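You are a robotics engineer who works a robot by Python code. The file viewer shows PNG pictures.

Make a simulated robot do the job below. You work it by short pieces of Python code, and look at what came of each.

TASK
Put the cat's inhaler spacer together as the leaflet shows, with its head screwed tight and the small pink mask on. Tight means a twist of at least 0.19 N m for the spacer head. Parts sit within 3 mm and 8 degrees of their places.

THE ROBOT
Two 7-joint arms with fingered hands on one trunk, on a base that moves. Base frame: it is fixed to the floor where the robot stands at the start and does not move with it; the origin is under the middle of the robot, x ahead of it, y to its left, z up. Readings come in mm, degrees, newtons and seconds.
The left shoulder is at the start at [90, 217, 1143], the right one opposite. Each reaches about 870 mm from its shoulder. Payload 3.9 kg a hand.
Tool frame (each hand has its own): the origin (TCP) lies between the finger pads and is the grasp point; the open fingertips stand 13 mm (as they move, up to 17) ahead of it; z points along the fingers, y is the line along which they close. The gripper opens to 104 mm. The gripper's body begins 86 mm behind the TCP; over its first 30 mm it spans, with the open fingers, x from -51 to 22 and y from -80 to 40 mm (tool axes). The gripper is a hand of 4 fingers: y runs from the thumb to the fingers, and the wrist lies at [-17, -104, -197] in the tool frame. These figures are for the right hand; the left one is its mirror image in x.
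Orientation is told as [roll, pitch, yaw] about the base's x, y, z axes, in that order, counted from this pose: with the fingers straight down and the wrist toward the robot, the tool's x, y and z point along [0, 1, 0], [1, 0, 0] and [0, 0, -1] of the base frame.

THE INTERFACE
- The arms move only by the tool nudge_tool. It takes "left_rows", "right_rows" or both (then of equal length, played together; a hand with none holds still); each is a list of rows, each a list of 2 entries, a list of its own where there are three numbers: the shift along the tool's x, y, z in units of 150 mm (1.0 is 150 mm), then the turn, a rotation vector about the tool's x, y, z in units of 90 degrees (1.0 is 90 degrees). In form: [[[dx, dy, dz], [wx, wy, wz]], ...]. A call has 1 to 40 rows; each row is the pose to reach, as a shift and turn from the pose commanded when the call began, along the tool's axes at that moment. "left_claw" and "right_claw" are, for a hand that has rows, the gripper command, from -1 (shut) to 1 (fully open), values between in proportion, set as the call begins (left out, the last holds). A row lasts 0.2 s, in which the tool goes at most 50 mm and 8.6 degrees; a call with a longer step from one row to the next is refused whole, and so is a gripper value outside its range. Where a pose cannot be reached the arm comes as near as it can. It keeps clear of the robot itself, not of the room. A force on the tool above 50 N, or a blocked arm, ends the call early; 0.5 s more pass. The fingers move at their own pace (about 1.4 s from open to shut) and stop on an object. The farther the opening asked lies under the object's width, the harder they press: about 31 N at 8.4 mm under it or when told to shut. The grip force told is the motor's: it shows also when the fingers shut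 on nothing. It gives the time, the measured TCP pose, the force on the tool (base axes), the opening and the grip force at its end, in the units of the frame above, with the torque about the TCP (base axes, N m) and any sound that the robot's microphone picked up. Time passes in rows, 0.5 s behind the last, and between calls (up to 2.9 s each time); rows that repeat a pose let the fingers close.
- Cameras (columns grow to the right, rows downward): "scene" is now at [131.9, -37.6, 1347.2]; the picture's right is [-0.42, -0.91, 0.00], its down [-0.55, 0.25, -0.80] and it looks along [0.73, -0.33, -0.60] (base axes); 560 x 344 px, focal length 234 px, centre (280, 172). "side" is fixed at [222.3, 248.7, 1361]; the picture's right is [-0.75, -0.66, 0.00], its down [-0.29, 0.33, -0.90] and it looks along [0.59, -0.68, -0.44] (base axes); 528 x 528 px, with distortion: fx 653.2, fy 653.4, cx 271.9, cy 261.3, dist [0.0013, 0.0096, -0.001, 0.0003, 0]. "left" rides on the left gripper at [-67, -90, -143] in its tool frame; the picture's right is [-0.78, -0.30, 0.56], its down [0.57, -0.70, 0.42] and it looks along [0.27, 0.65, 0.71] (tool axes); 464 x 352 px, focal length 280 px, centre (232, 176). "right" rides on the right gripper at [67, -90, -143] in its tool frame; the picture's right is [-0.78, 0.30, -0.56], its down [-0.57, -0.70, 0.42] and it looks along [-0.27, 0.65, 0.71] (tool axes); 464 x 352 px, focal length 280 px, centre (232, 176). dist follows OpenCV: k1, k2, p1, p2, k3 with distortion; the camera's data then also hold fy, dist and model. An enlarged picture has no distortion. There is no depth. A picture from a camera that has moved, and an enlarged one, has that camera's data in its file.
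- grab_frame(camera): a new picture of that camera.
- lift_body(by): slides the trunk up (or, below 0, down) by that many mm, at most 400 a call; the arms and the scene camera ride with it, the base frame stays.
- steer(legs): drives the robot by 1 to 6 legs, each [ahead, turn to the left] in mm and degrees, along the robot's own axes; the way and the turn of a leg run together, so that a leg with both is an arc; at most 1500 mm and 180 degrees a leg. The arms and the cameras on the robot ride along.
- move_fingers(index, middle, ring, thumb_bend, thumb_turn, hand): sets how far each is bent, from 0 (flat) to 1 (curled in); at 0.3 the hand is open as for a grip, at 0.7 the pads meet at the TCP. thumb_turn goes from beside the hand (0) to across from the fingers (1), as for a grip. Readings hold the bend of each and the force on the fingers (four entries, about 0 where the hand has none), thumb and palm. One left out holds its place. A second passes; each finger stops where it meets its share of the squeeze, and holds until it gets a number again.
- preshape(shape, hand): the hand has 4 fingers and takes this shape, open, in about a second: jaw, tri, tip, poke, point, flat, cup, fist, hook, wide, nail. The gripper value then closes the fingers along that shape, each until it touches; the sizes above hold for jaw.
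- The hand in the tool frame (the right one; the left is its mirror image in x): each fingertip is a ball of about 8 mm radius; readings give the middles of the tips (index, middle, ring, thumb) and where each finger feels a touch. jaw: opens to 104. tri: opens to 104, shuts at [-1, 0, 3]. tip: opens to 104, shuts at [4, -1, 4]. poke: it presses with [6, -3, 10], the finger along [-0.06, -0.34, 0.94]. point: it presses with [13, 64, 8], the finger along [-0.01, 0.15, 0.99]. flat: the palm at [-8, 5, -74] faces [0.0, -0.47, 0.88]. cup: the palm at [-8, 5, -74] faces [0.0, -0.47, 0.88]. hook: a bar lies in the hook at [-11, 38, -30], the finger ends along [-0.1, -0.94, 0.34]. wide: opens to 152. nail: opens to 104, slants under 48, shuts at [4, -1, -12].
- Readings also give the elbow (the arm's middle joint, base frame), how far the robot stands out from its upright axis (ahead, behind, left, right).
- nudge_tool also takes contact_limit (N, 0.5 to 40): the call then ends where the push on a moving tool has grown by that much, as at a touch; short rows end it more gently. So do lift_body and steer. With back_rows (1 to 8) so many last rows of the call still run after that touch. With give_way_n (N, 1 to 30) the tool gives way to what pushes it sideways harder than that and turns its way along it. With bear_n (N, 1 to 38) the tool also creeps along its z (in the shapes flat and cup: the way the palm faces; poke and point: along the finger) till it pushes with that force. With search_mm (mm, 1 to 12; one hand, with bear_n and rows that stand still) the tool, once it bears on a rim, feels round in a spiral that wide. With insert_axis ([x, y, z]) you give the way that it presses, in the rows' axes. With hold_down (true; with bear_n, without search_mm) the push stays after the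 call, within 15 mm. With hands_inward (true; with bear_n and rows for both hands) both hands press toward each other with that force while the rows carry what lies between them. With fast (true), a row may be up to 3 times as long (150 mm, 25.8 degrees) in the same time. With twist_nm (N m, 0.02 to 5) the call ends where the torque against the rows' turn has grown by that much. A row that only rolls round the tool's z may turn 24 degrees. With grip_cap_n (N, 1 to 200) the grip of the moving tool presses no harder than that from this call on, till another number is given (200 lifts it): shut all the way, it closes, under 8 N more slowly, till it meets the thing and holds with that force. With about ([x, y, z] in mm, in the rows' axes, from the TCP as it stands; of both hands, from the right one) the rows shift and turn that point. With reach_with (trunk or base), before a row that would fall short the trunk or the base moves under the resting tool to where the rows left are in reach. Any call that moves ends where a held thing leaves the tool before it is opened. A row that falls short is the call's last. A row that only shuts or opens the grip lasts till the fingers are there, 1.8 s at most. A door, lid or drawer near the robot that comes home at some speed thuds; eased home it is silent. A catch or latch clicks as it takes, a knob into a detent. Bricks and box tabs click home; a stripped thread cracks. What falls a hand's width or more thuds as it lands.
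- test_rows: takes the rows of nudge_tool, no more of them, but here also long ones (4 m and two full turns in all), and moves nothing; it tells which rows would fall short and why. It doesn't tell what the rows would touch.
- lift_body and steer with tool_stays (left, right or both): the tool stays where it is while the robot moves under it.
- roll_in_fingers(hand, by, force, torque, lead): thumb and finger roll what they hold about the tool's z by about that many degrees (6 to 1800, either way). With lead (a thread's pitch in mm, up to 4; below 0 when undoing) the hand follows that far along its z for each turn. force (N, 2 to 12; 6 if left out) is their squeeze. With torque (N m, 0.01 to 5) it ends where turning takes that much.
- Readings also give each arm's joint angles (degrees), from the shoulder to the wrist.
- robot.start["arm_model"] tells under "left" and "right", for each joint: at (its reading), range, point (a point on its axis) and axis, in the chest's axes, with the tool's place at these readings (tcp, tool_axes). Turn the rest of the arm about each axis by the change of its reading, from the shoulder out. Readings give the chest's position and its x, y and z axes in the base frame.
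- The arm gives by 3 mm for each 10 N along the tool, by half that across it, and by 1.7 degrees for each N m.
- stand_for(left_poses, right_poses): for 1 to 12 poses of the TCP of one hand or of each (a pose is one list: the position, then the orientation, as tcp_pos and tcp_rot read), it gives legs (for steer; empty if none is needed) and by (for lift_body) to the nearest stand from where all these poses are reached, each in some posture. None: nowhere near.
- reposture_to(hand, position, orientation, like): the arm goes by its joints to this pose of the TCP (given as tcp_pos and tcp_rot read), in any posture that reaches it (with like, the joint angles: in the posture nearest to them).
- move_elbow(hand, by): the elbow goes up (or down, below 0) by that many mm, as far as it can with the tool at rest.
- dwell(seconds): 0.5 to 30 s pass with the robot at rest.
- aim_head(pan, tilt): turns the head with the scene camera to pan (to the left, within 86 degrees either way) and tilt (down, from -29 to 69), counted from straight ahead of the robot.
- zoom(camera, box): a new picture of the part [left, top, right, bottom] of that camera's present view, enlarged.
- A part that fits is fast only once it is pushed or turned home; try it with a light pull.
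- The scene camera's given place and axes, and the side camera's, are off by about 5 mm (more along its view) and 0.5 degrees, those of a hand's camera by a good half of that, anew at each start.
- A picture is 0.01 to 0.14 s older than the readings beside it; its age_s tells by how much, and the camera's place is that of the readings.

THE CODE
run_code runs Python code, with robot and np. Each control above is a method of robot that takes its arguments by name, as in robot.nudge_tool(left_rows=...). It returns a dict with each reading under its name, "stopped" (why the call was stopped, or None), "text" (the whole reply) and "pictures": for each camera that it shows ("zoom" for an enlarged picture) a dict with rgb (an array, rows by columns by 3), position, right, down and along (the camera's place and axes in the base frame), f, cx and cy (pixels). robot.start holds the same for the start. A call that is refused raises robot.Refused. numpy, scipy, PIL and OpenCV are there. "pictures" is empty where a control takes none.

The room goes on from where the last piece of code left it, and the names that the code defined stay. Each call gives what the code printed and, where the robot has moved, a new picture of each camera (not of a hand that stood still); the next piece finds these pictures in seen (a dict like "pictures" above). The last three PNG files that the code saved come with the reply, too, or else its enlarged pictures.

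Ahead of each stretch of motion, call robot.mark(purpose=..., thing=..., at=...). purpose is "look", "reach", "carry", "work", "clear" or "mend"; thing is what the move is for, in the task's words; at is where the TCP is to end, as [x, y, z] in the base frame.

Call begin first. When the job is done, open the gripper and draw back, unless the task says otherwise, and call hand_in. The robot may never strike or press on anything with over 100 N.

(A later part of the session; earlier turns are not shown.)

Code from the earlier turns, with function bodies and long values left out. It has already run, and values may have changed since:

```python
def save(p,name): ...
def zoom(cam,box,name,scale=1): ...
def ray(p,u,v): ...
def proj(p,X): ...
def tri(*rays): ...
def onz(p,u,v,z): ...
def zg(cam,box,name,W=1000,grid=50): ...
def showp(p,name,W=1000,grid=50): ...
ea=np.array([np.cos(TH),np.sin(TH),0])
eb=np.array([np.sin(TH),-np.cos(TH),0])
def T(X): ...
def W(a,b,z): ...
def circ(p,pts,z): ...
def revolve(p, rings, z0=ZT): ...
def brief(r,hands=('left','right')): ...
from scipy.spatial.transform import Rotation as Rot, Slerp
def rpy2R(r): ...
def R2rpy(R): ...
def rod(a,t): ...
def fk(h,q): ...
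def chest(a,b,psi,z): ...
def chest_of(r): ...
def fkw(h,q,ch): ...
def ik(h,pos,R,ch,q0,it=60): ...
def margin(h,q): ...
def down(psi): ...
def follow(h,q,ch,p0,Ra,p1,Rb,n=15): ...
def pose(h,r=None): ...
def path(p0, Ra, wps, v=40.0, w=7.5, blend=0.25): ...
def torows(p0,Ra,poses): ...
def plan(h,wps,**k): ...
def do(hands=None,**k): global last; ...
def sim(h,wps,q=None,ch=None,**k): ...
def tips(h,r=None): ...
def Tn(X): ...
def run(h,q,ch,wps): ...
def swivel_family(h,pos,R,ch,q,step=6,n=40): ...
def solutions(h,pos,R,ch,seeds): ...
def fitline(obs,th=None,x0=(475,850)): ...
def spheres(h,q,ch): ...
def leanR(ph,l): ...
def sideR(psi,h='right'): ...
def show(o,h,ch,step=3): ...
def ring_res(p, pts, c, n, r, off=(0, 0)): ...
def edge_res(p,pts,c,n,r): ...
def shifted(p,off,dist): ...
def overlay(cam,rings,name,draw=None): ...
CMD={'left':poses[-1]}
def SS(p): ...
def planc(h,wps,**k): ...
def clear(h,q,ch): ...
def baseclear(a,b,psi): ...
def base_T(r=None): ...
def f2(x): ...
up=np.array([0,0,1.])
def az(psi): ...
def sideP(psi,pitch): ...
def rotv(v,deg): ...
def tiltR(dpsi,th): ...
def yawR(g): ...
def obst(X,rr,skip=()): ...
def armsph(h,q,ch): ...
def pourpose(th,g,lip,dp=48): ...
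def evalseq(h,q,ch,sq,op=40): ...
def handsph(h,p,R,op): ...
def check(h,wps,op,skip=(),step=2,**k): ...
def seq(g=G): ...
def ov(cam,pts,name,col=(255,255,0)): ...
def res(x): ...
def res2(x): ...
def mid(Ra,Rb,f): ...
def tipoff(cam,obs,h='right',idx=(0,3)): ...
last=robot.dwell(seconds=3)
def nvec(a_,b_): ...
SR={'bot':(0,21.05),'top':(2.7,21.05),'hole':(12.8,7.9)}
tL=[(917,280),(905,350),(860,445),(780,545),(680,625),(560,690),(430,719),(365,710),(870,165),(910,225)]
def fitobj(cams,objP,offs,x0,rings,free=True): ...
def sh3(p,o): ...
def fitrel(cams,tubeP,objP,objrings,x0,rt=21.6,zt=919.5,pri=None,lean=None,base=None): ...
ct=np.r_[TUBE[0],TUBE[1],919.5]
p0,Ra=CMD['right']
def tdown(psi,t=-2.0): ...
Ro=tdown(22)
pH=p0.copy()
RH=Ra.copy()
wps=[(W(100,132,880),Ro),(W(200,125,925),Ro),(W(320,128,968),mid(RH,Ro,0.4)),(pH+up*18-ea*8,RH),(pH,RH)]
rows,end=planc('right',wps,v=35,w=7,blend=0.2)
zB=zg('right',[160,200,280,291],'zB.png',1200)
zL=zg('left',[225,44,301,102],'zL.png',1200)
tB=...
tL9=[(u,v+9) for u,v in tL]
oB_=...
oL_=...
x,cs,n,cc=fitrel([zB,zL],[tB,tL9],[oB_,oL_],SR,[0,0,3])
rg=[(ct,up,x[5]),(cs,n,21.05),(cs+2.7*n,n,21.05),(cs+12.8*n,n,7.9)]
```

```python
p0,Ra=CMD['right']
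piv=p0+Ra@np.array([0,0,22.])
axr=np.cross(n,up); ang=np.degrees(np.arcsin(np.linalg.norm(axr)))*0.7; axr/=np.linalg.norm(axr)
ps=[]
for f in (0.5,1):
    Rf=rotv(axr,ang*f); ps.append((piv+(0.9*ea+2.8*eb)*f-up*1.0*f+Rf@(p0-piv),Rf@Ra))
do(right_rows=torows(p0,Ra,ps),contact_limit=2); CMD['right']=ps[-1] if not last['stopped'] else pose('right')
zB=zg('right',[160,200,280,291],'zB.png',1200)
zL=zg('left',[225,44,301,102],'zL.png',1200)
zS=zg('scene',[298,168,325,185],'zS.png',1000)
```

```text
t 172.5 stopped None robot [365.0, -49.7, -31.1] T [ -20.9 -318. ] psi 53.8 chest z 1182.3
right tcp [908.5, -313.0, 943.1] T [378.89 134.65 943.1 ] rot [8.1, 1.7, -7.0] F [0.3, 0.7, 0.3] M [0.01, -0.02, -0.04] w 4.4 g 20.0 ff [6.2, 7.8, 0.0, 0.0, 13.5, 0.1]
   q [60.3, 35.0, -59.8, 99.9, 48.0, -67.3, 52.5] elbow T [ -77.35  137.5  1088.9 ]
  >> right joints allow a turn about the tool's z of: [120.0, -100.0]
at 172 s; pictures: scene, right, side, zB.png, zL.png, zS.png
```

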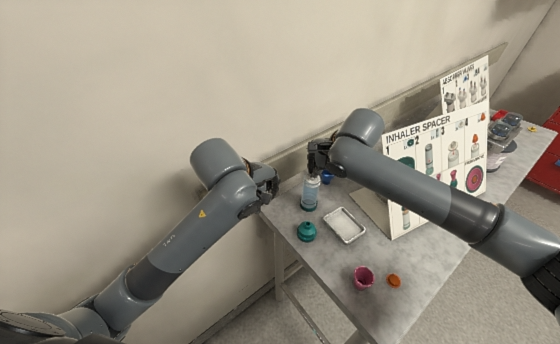

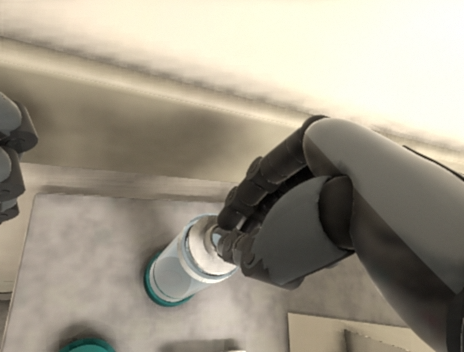

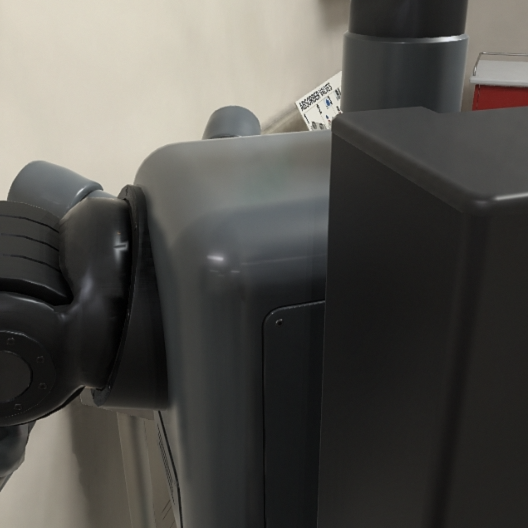

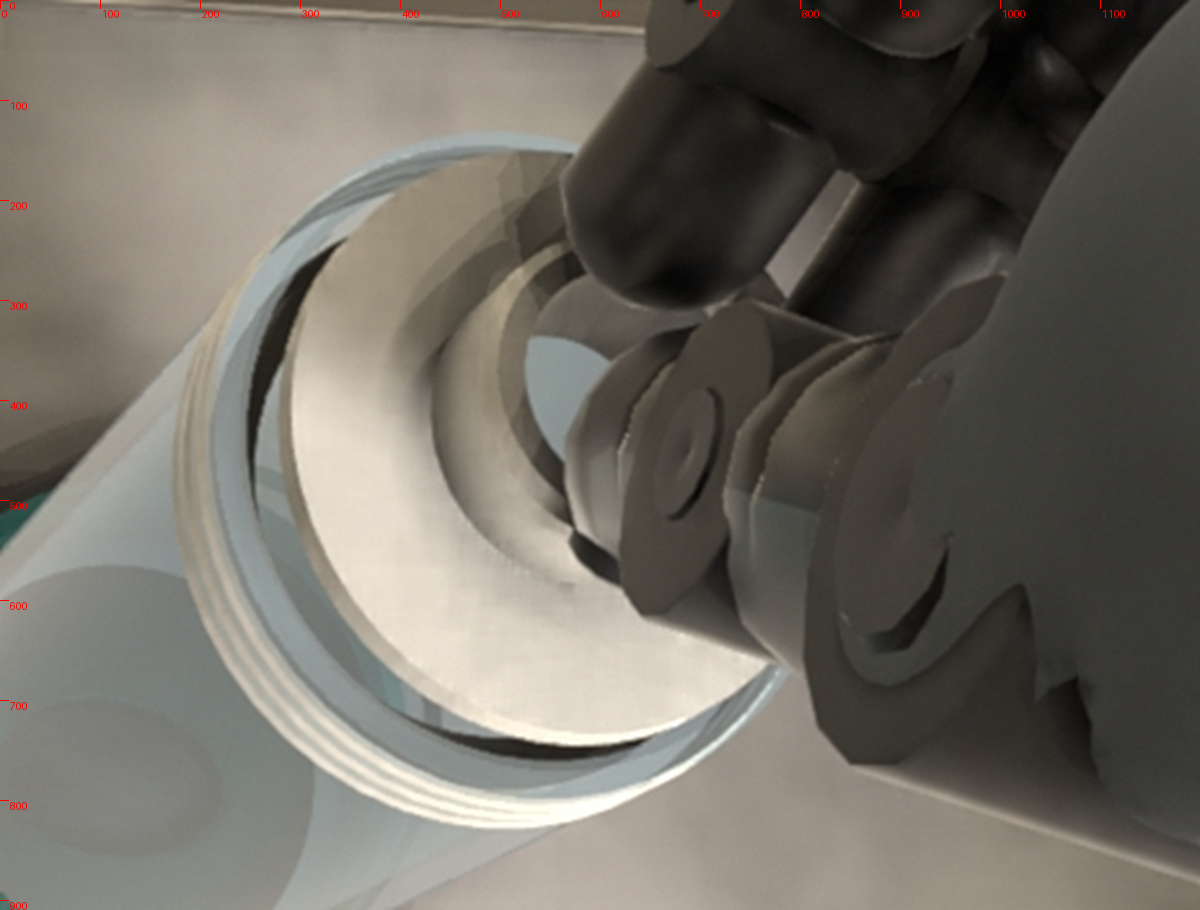

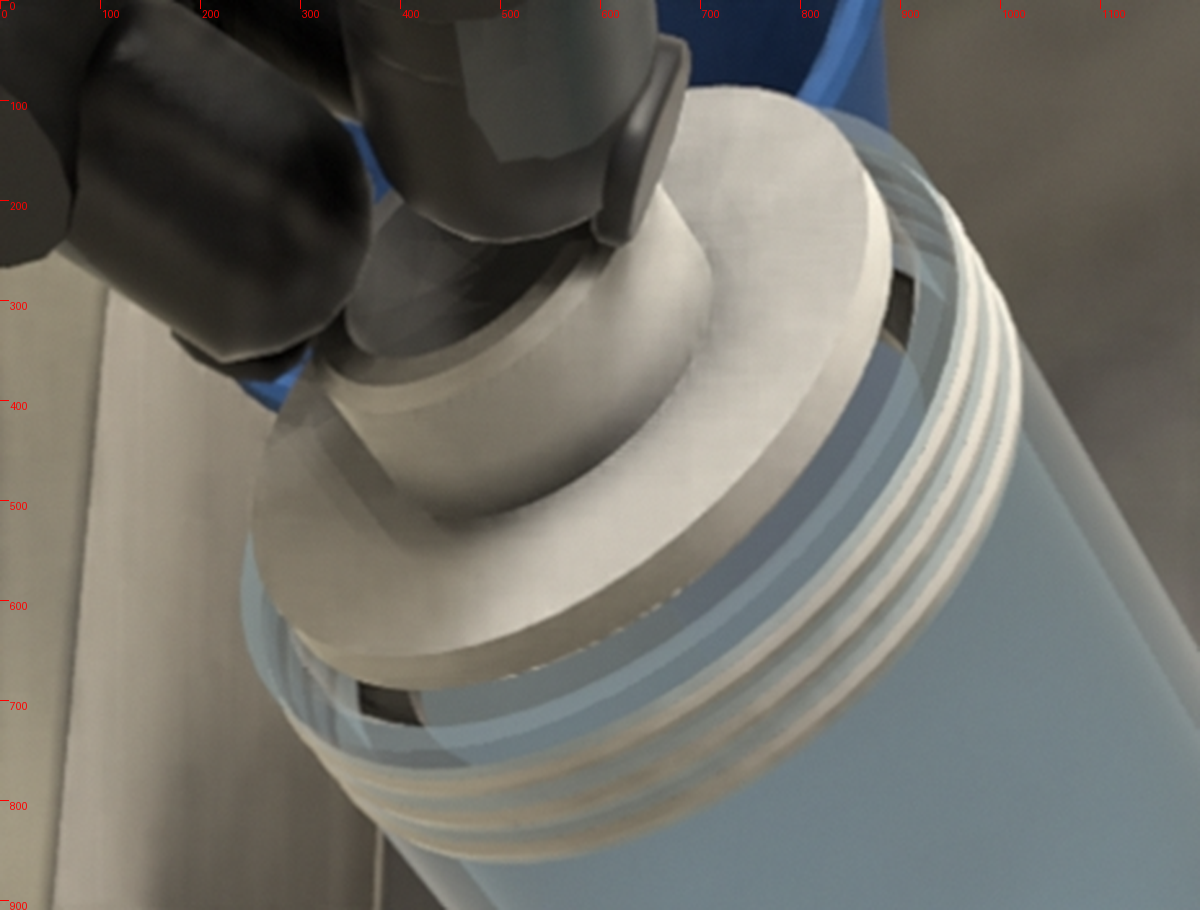

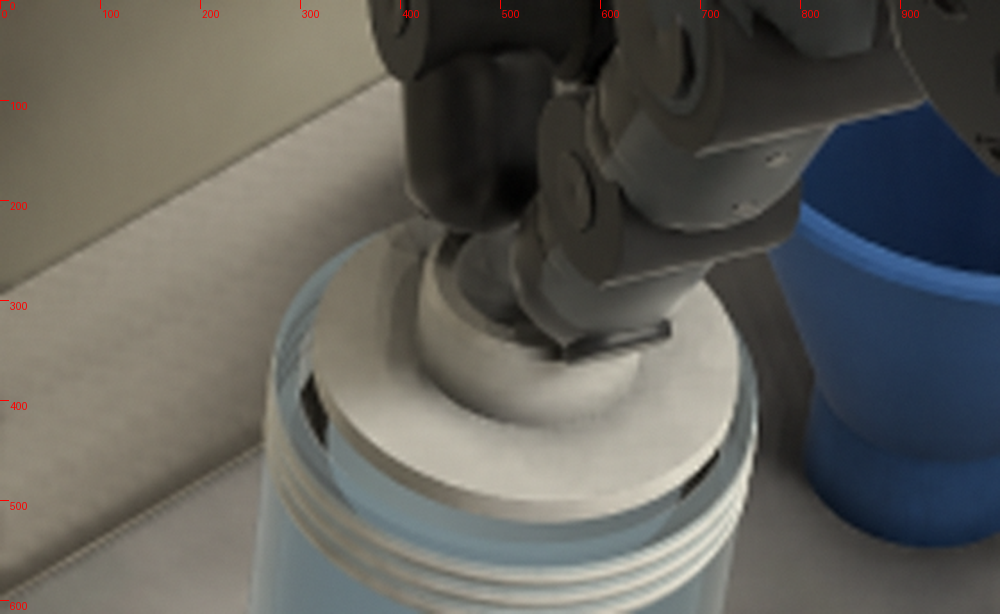

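```python
tB=[(247,430),(256,515),(285,590),(330,655),(400,712),(470,747),(550,760),(620,751),(255,345)]
oB_={'bot':[(280,430),(293,520),(330,600),(400,680),(480,728),(570,746)],'top':[(291,410),(303,500),(345,590),(420,675),(500,720),(590,734),(680,720),(760,668),(310,300),(360,222),(430,172),(520,151)],'hole':[(525,370),(540,315),(580,278),(545,435)]}
oL_={'bot':[(892,260),(878,340),(825,445),(745,540),(640,617),(530,670),(420,689),(340,675)],'top':[(251,510),(265,580),(315,637),(400,657),(520,635),(640,567),(750,470),(830,360),(867,235),(850,145),(790,96),(725,86),(272,425)],'hole':[(346,310),(360,346),(400,357),(470,340),(540,285)]}
oS_={'bot':[(325,420),(380,475),(460,512),(545,522),(640,502),(710,445)],'top':[(311,340),(325,285),(380,232),(550,501),(650,478),(738,360),(705,280)]}
tS=[(301,395),(331,468),(416,518),(526,538),(616,526),(686,495),(720,438)]
x,cs,n,cc=fitrel([zB,zL,zS],[tB,tL9,tS],[oB_,oL_,oS_],SR,[0,0,3])
_=fitrel([zB,zL],[tB,tL9],[oB_,oL_],SR,[0,0,3])
```

```text
rel a,b,z [0.08 1.28 1.5 ] +- [0.1  0.14 0.16] lean a,b deg [ 0.1 -0.6] +- [0.2 0.3] r 21.66 offs [ 0.4 -5.  -4.7 -3.8  0.2  4.6 -1.9 -1.4 -2.6] rms 0.16 max 0.51
rel a,b,z [0.   1.14 1.53] +- [0.09 0.12 0.13] lean a,b deg [-0.1 -0.4] +- [0.2 0.2] r 21.78 offs [ 0.4 -5.  -5.  -3.8  0.3  4.3] rms 0.12 max 0.28
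at 172 s; pictures: none, as the robot has not moved
```

```python
p0,Ra=CMD['right']
d=-1.0*eb
ps=[(p0+d-up*dz,Ra) for dz in (0,1,2.5,4,6,8,9.5,11,12)]
do(right_rows=torows(p0,Ra,ps),contact_limit=2.5); CMD['right']=ps[-1] if not last['stopped'] else (pose('right')[0],Ra)
zB=zg('right',[160,200,280,291],'zB.png',1200)
zL=zg('left',[225,44,301,102],'zL.png',1200)
```

```text
t 174.9 stopped stopped in row 9 (right hand): the force on the tool changed by as much as was asked; the commanded pose now lies on the row's line, as far along as the tool got robot [365.0, -49.7, -31.1] T [ -20.9 -318. ] psi 53.8 chest z 1182.2
right tcp [907.7, -312.7, 933.7] T [378.27 134.06 933.7 ] rot [8.1, 1.7, -7.0] F [-0.9, -0.1, 0.0] M [-0.01, -0.02, 0.0] w 4.4 g 20.4 ff [6.3, 7.9, 0.0, 0.0, 13.6, 0.0]
   q [59.5, 34.7, -60.3, 99.5, 47.1, -66.5, 52.5] elbow T [ -76.71  140.37 1084.3 ]
  >> right joints allow a turn about the tool's z of: [120.0, -100.0]
  >> stopped in row 9 (right hand): the force on the tool changed by as much as was asked; the commanded pose now lies on the row's line, as far along as the tool got
at 175 s; pictures: scene, right, side, zB.png, zL.png
```

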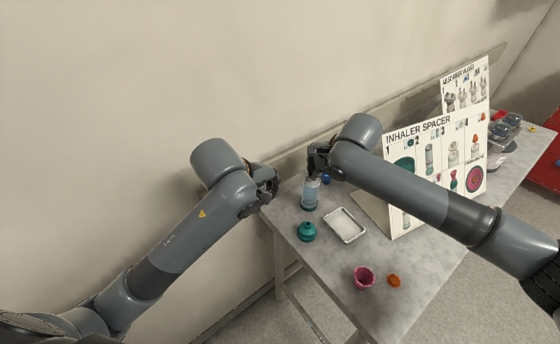

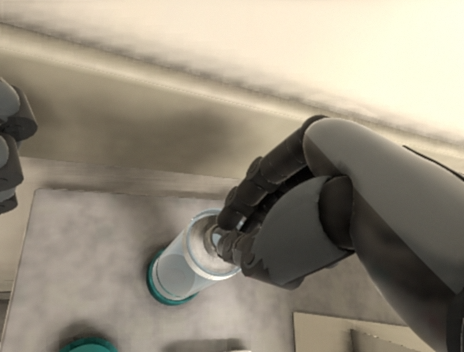

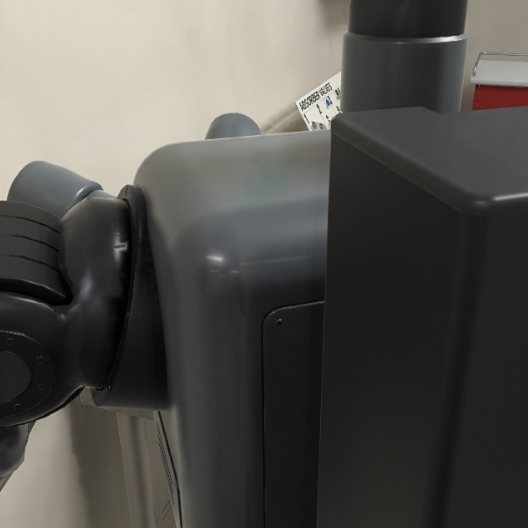

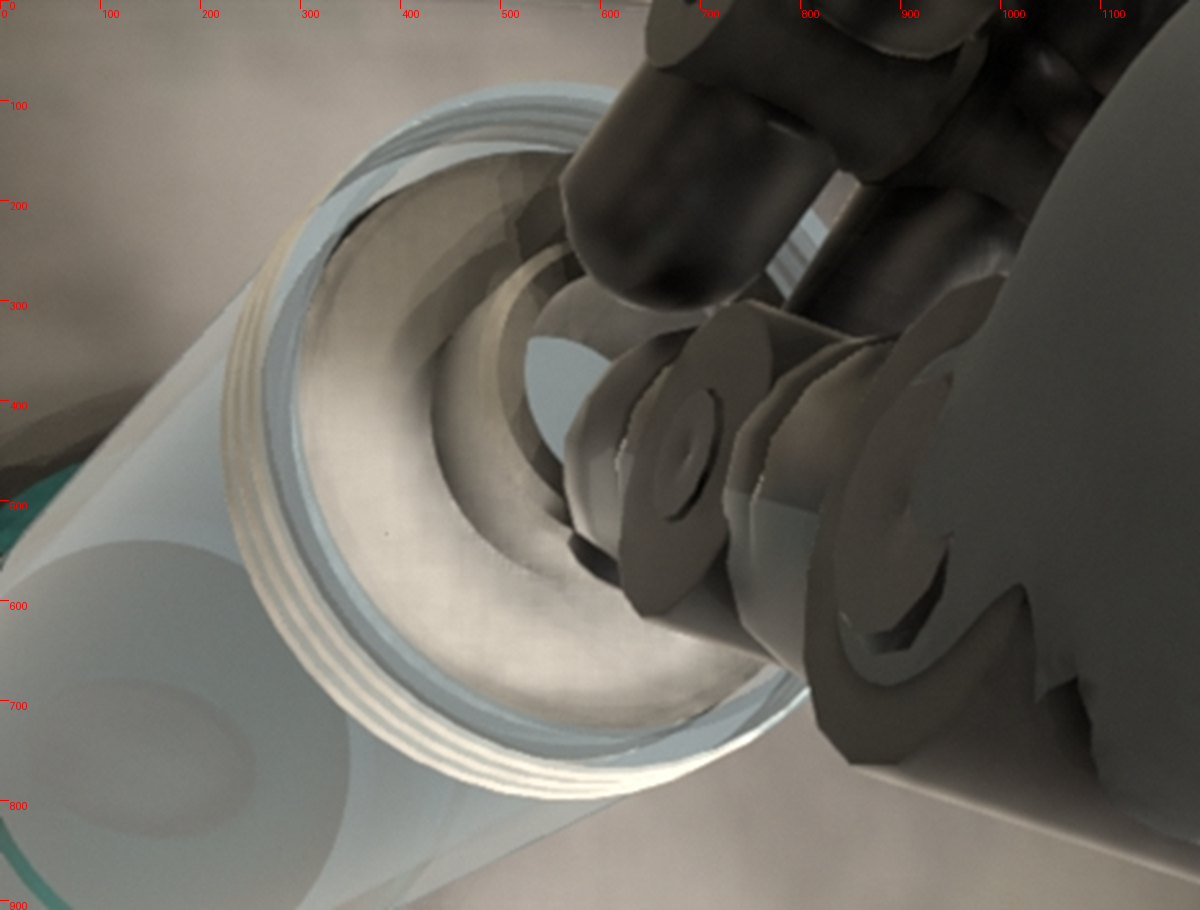

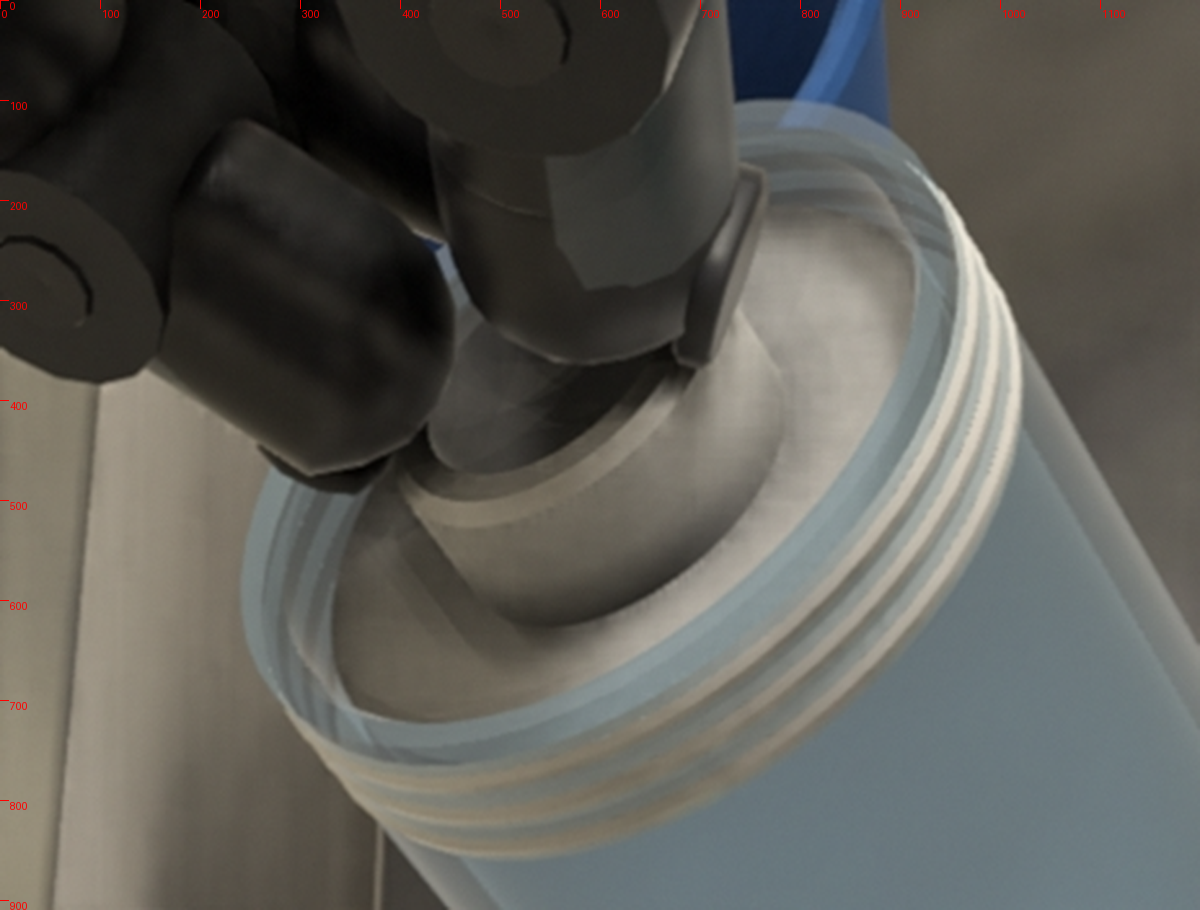

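```python
robot.mark(purpose='clear',thing='white valve seat',at=[float(v) for v in CMD['right'][0]+up*28])
p0,Ra=CMD['right']
ps=[(p0+up*dz,Ra) for dz in (0,0,0.5,3,9,18,26,30)]
do(right_rows=torows(p0,Ra,ps),right_claw=2*20/104-1); CMD['right']=ps[-1]
zB=zg('right',[140,210,260,301],'zB.png',1200)
zL=zg('left',[225,44,301,102],'zL.png',1200)
```

```text
t 177.5 stopped None robot [365.0, -49.7, -31.1] T [ -20.9 -318. ] psi 53.8 chest z 1182.2
right tcp [907.6, -312.0, 965.4] T [378.44 133.38 965.4 ] rot [8.2, 1.7, -7.0] F [-0.1, 0.2, 1.2] M [0.0, -0.04, 0.0] w 18.3 g 0.1 ff [0.0, 0.0, 0.1, 0.0, 0.0, 0.0]
   q [61.7, 35.3, -58.1, 100.7, 49.7, -69.5, 52.2] elbow T [ -73.54  142.89 1097.4 ]
  >> right joints allow a turn about the tool's z of: [120.0, -110.0]
at 178 s; pictures: scene, right, side, zB.png, zL.png
```

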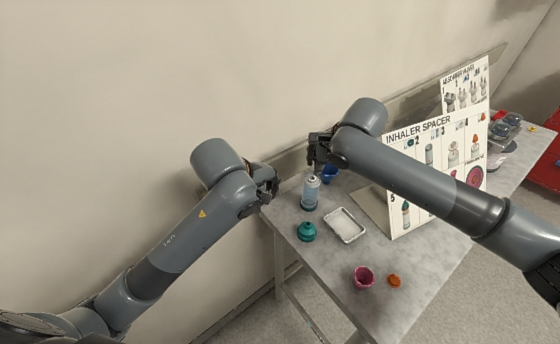

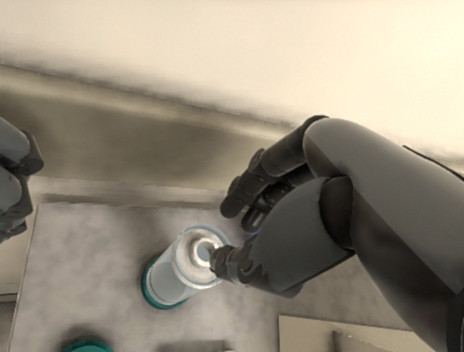

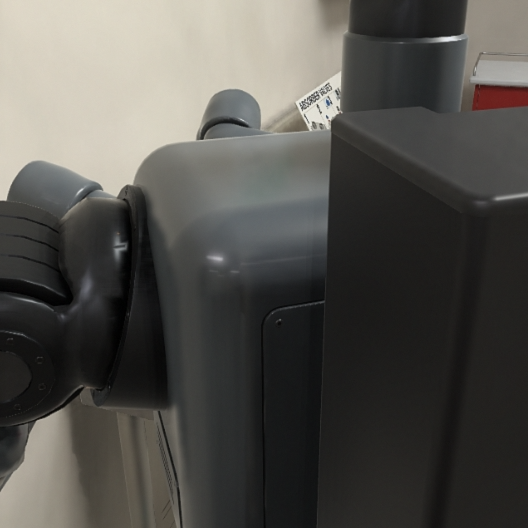

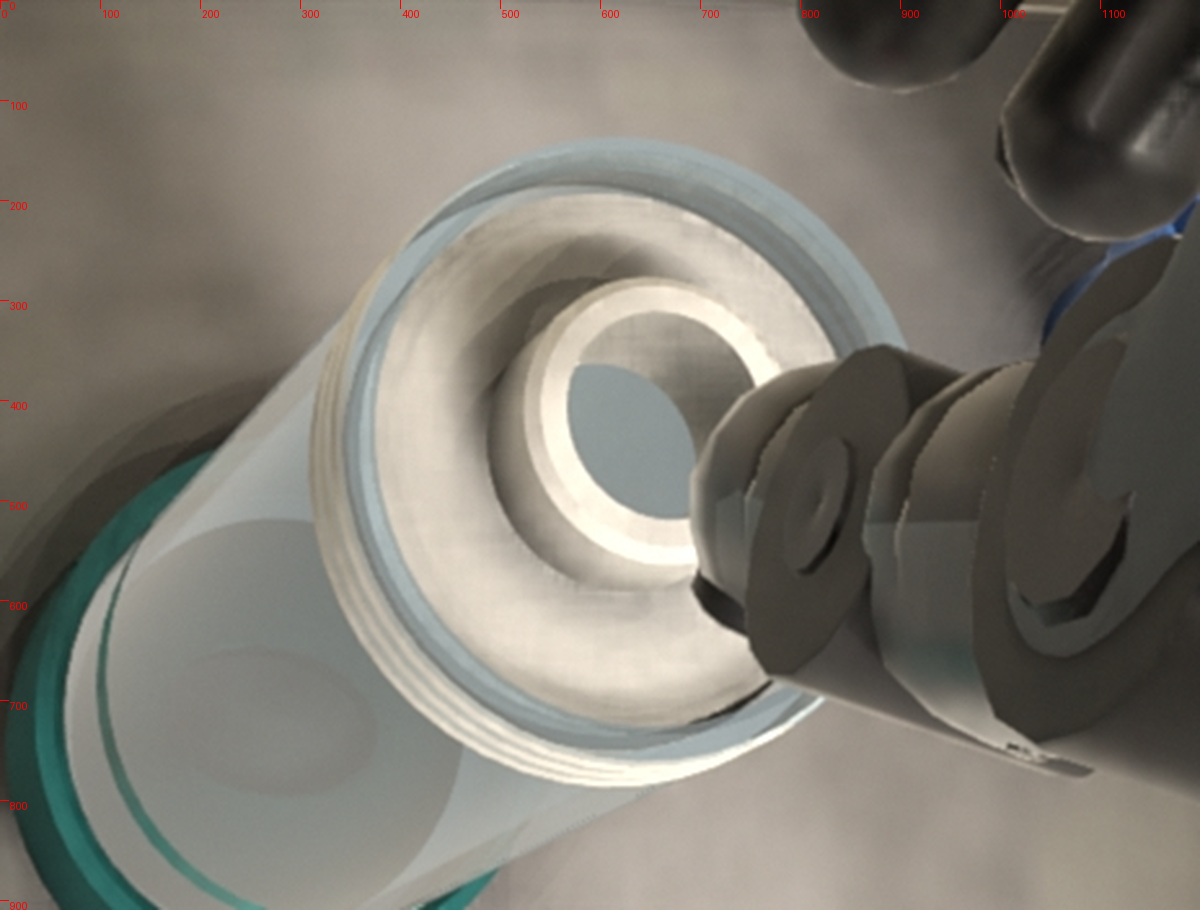

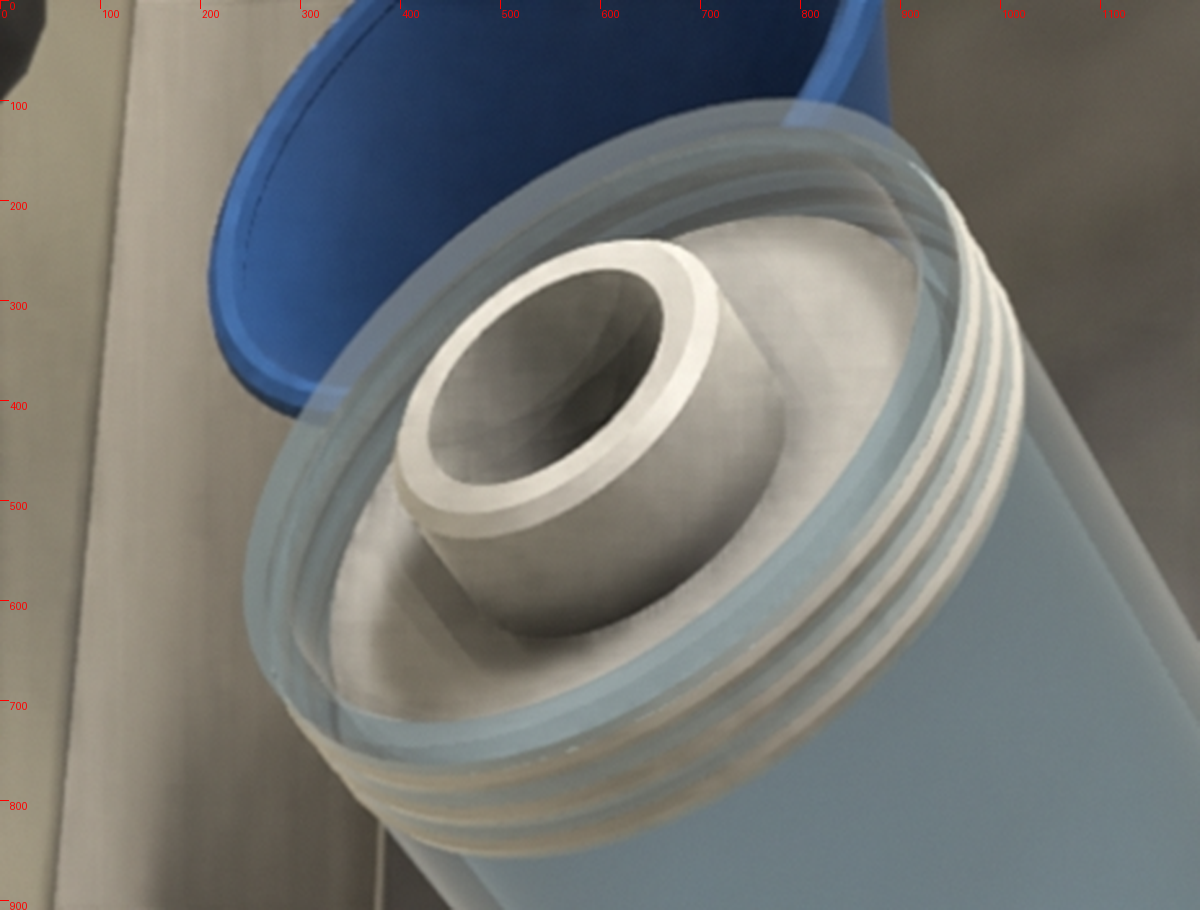

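```python
zBseat,zLseat=zB,zL
robot.mark(purpose='reach',thing='orange valve',at=[float(v) for v in W(76,134,814)])
p0,Ra=CMD['right']
wps=[(W(320,128,965),mid(Ra,Ro,0.4)),(W(200,127,912),Ro),(W(100,135,868),Ro),(W(78,137,843),Ro)]
rows,end=planc('right',wps,v=42,w=7,blend=0.2)
do(right_rows=rows,right_claw=2*42/104-1); CMD['right']=end
print(last['right_fingertips'])
zB=zg('right',[150,170,290,300],'zB.png',1200)
zS=zg('scene',[378,262,412,296],'zS.png',1000)
```

```text
t 179.9 stopped None robot [365.0, -49.7, -31.1] T [ -20.9 -318. ] psi 53.8 chest z 1182.4
right tcp [630.9, -433.1, 842.7] T [ 76.45 138.31 842.7 ] rot [-0.1, -1.8, 0.8] F [0.0, -0.1, -0.1] M [0.01, -0.01, -0.01] w 39.4 g 0.0 ff [0.0, 0.1, 0.0, 0.0, 0.0, 0.0]
   q [14.1, 87.3, -52.4, 138.9, 26.4, -36.5, 49.2] elbow T [-360.06   73.   1151.5 ]
  >> right joints allow a turn about the tool's z of: [80.0, -230.0]
[[9.3, 29.5, 3.9], [-11.0, 28.4, 3.6], [-30.5, -7.8, -53.5], [0.2, -29.8, 3.0]]
at 180 s; pictures: scene, right, side, zB.png, zS.png
```

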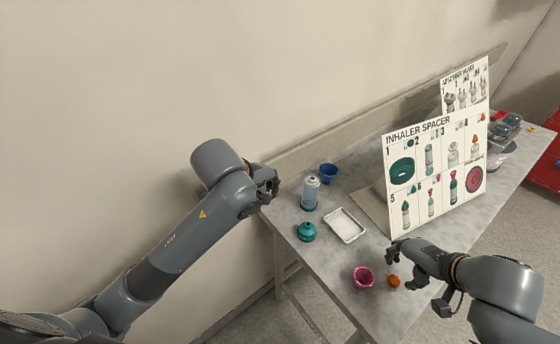

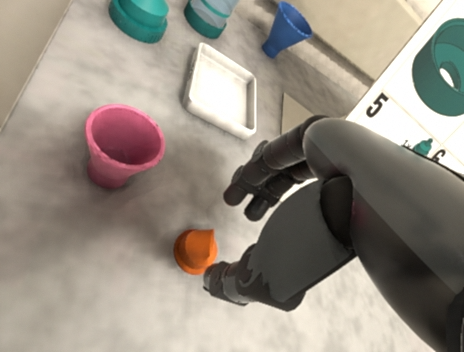

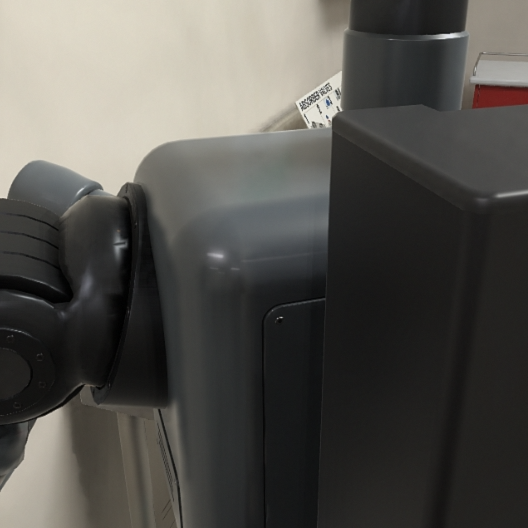

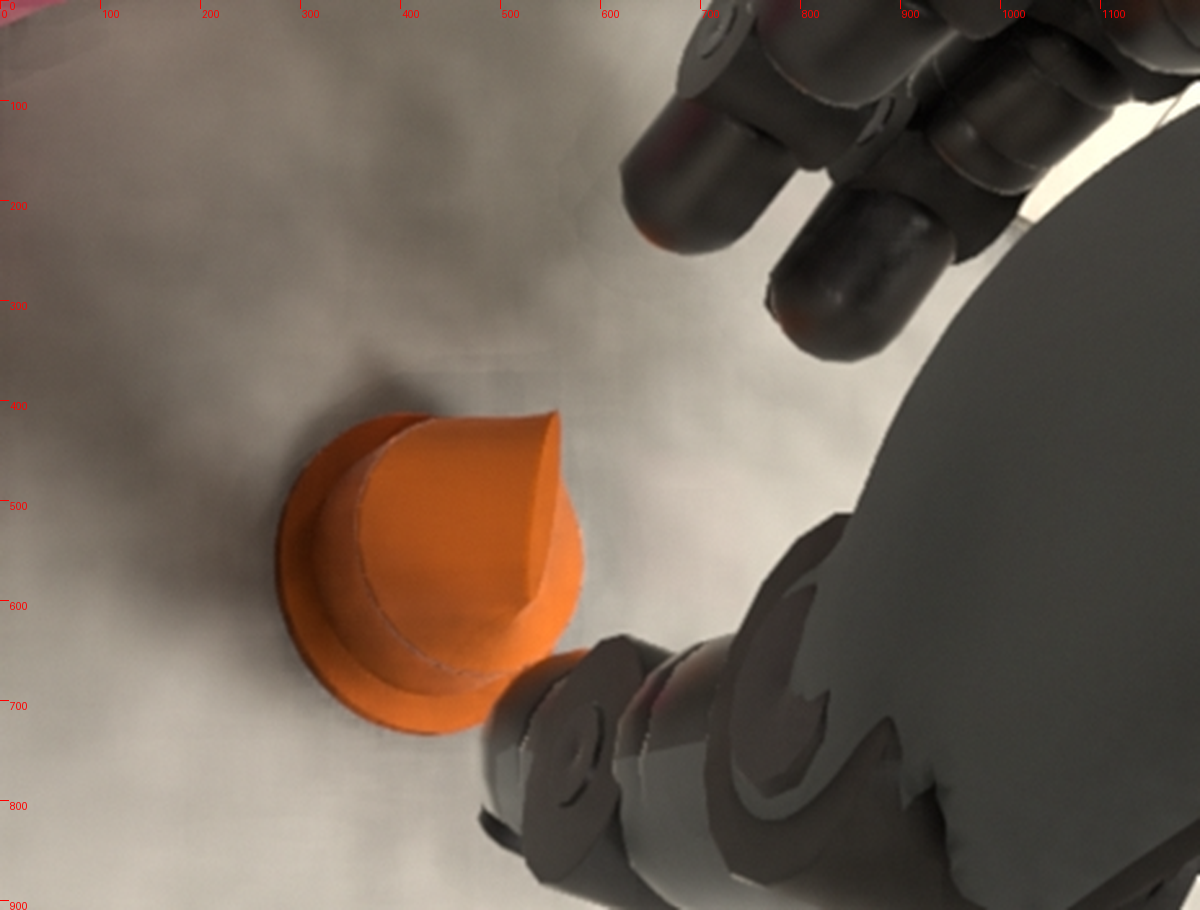

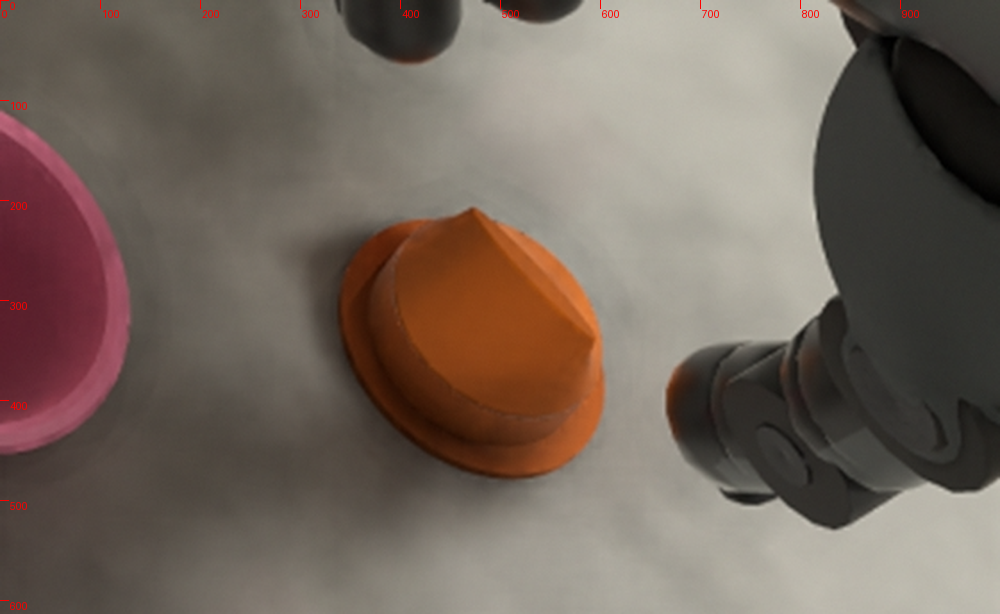

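```python
oB,l=tipoff(zB,[(690,185),(838,292)],idx=(0,1)); print(oB,l)
fl=[(283,560),(300,475),(350,427),(400,412),(300,640),(360,707),(430,731)]
shd=[(357,530),(368,470),(400,430),(370,595),(420,655),(470,676),(583,560),(570,620)]
p,R=pose('right')
for off in ((-2.5,-2.0,0),(-2.5,-2,-3.5),(-1,-2,-3.5)):
  cam=sh3(zB,off)
  for z in (801,802.5):
    c1,r1,e1=circ(cam,fl,z+1.8); c2,r2,e2=circ(cam,shd,z+11.7)
    print(off,z,T(np.r_[c1,z]).round(1),round(2*r1,1),T(np.r_[c2,z]).round(1),round(2*r2,1), (R.T@(np.r_[c2,p[2]]-p)).round(1))
tp=tips('right'); print([T(t).round(1) for t in tp], [proj(zS,t).round() for t in tp])
c1,r1,e1=circ(zS,[(342,300),(355,252),(400,222),(350,355),(420,440),(510,474),(580,448),(604,385)],802.5); print(T(np.r_[c1,0]),2*r1)
```

```text
[-2.52 -2.29] [array([-2.69, -2.76]), array([-2.35, -1.83])]
(-2.5, -2.0, 0) 801 [ 76.5 132.5 801. ] 32.9 [ 76.4 132.2 801. ] 26.0 [ 5.7 -2.4 -0.1]
(-2.5, -2.0, 0) 802.5 [ 76.  131.7 802.5] 32.6 [ 75.8 131.3 802.5] 25.8 [ 6.2 -3.2 -0.1]
(-2.5, -2, -3.5) 801 [ 75.5 132.  801. ] 33.3 [ 75.4 131.8 801. ] 26.4 [ 5.7 -3.4 -0.1]
(-2.5, -2, -3.5) 802.5 [ 75.  131.2 802.5] 33.0 [ 74.9 130.9 802.5] 26.2 [ 6.2 -4.2 -0.1]
(-1, -2, -3.5) 801 [ 75.7 133.7 801. ] 33.5 [ 75.6 133.5 801. ] 26.5 [ 4.2 -2.5 -0.1]
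(-1, -2, -3.5) 802.5 [ 75.2 132.9 802.5] 33.2 [ 75.1 132.6 802.5] 26.3 [ 4.8 -3.3 -0.1]
[array([107.4, 140.7, 839.7]), array([ 98.8, 159.2, 840. ]), array([ 56.3, 163. , 896. ]), array([ 49. , 127.1, 838.8])] [array([395.,   8.]), array([529., -28.]), array([1021.,    5.]), array([743., 427.])]
[ 76.39 131.64   0.  ] 33.90387582387691
at 180 s; pictures: none, as the robot has not moved
```

```python
p0,Ra=CMD['right']
d=Ra@np.array([6.0,-3.3,0]); d[2]=0
ps=[(p0+d*f-up*dz,Ra) for f,dz in ((0.5,2),(0.9,6),(1,11),(1,16),(1,21),(1,25),(1,27),(1,28.5),(1,30),(1,31.5),(1,33))]
do(right_rows=torows(p0,Ra,ps),right_claw=2*35/104-1,contact_limit=2); CMD['right']=ps[-1] if not last['stopped'] else (pose('right')[0],Ra)
print(last['right_fingertips'],last.get('right_touch'))
zB=zg('right',[160,180,280,271],'zB.png',1200)
zS=zg('scene',[378,262,412,296],'zS.png',1000)
```

```text
t 182.9 stopped stopped in row 11 (right hand): the force on the tool changed by as much as was asked; the commanded pose now lies on the row's line, as far along as the tool got robot [365.0, -49.7, -31.1] T [ -20.9 -318. ] psi 53.8 chest z 1182.3
right tcp [626.2, -425.8, 814.0] T [ 74.93 129.77 814.  ] rot [-0.2, -1.7, 0.8] F [-0.5, -0.7, 1.1] M [0.0, -0.01, 0.03] w 35.5 g 0.0 ff [0.0, 0.1, 0.0, 0.0, 0.6, 0.0]
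   q [11.1, 82.5, -54.1, 135.7, 20.4, -36.5, 49.4] elbow T [-358.91   70.78 1128.2 ]
  >> right joints allow a turn about the tool's z of: [90.0, -30.0]
  >> stopped in row 11 (right hand): the force on the tool changed by as much as was asked; the commanded pose now lies on the row's line, as far along as the tool got
[[9.6, 24.4, 3.5], [-11.1, 25.7, 3.7], [-30.4, -6.9, -53.1], [-0.3, -26.0, 2.7]] [None, None, None, [5.2, -29.8, 13.0]]
at 183 s; pictures: scene, right, side, zB.png, zS.png
```

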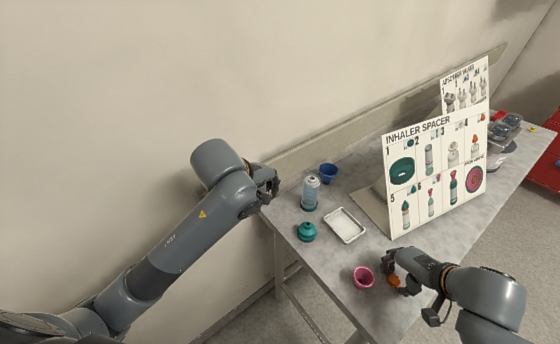

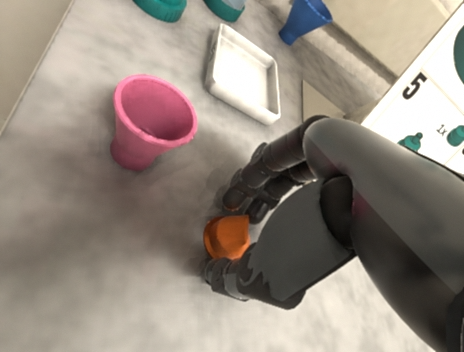

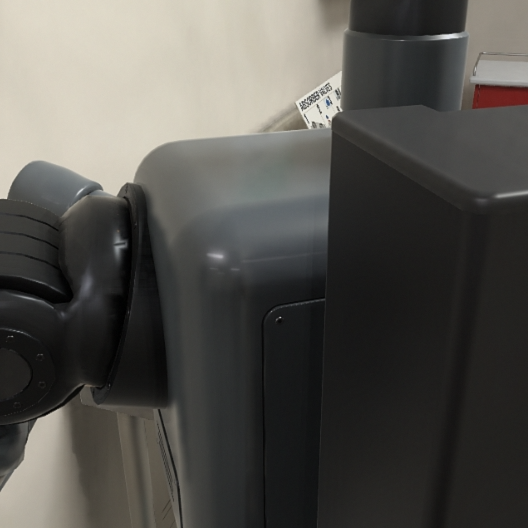

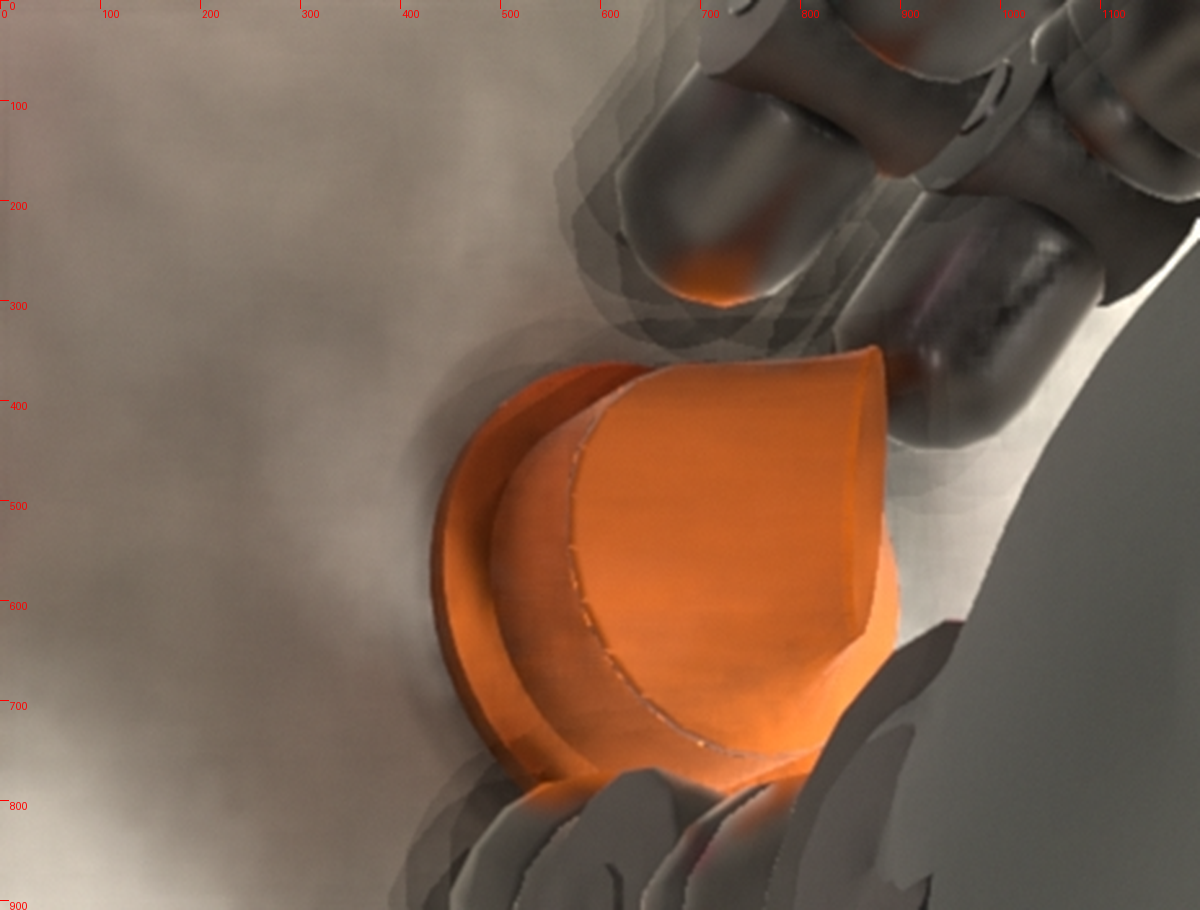

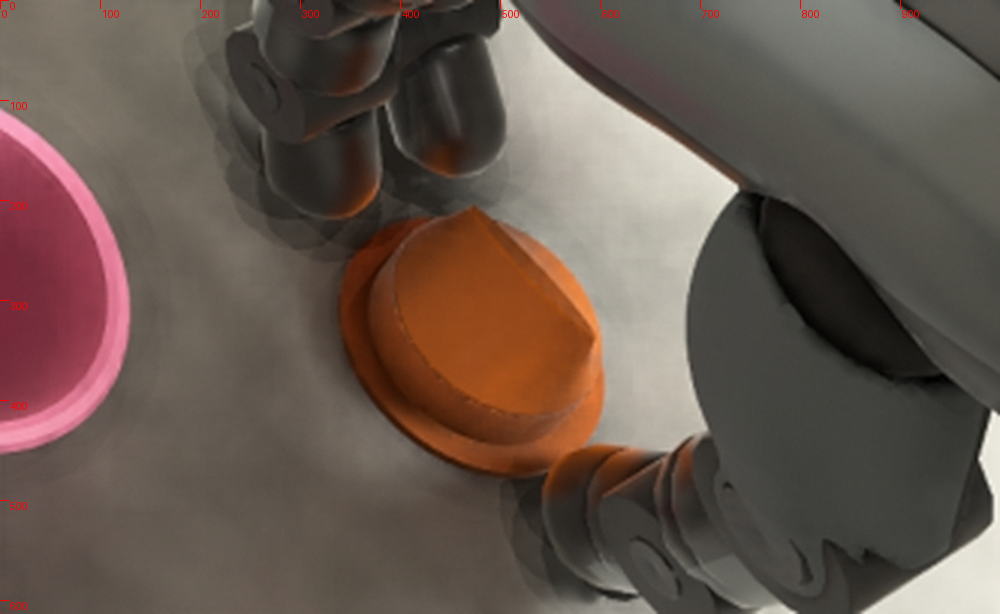

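```python
p0,Ra=CMD['right']
piv=p0+Ra@np.array([0,-30,13.])
R1=Ra@Rot.from_euler('x',1.4,degrees=True).as_matrix(); p1=piv+R1@(Ra.T@(p0-piv))+up*0.2
do(right_rows=torows(p0,Ra,[(p1,R1)]*8),right_claw=-1,grip_cap_n=7); CMD['right']=(p1,R1)
print(last['right_fingertips'],last.get('right_touch'))
zB=zg('right',[160,190,280,281],'zB.png',1200)
zS=zg('scene',[378,262,412,296],'zS.png',1000)
```

```text
t 184.9 stopped None robot [365.0, -49.7, -31.1] T [ -20.9 -318. ] psi 53.8 chest z 1182.3
right tcp [625.8, -426.3, 812.7] T [ 74.36 130.07 812.7 ] rot [-0.3, -0.2, 0.8] F [0.1, -0.8, 0.5] M [-0.03, 0.0, -0.04] w 21.3 g 5.8 ff [2.6, 2.4, 0.0, 0.0, 4.7, 0.1]
   q [12.7, 82.4, -54.9, 135.9, 22.7, -38.2, 48.3] elbow T [-352.94   72.3  1128.2 ]
  >> right joints allow a turn about the tool's z of: [90.0, -230.0]
[[8.4, 16.6, 3.5], [-11.0, 18.1, 4.6], [-30.4, -5.4, -61.8], [0.6, -18.0, 2.7]] [[6.1, 12.3, 3.0], [-7.4, 15.3, 10.3], None, [0.3, -13.5, 1.4]]
at 185 s; pictures: scene, right, side, zB.png, zS.png
```

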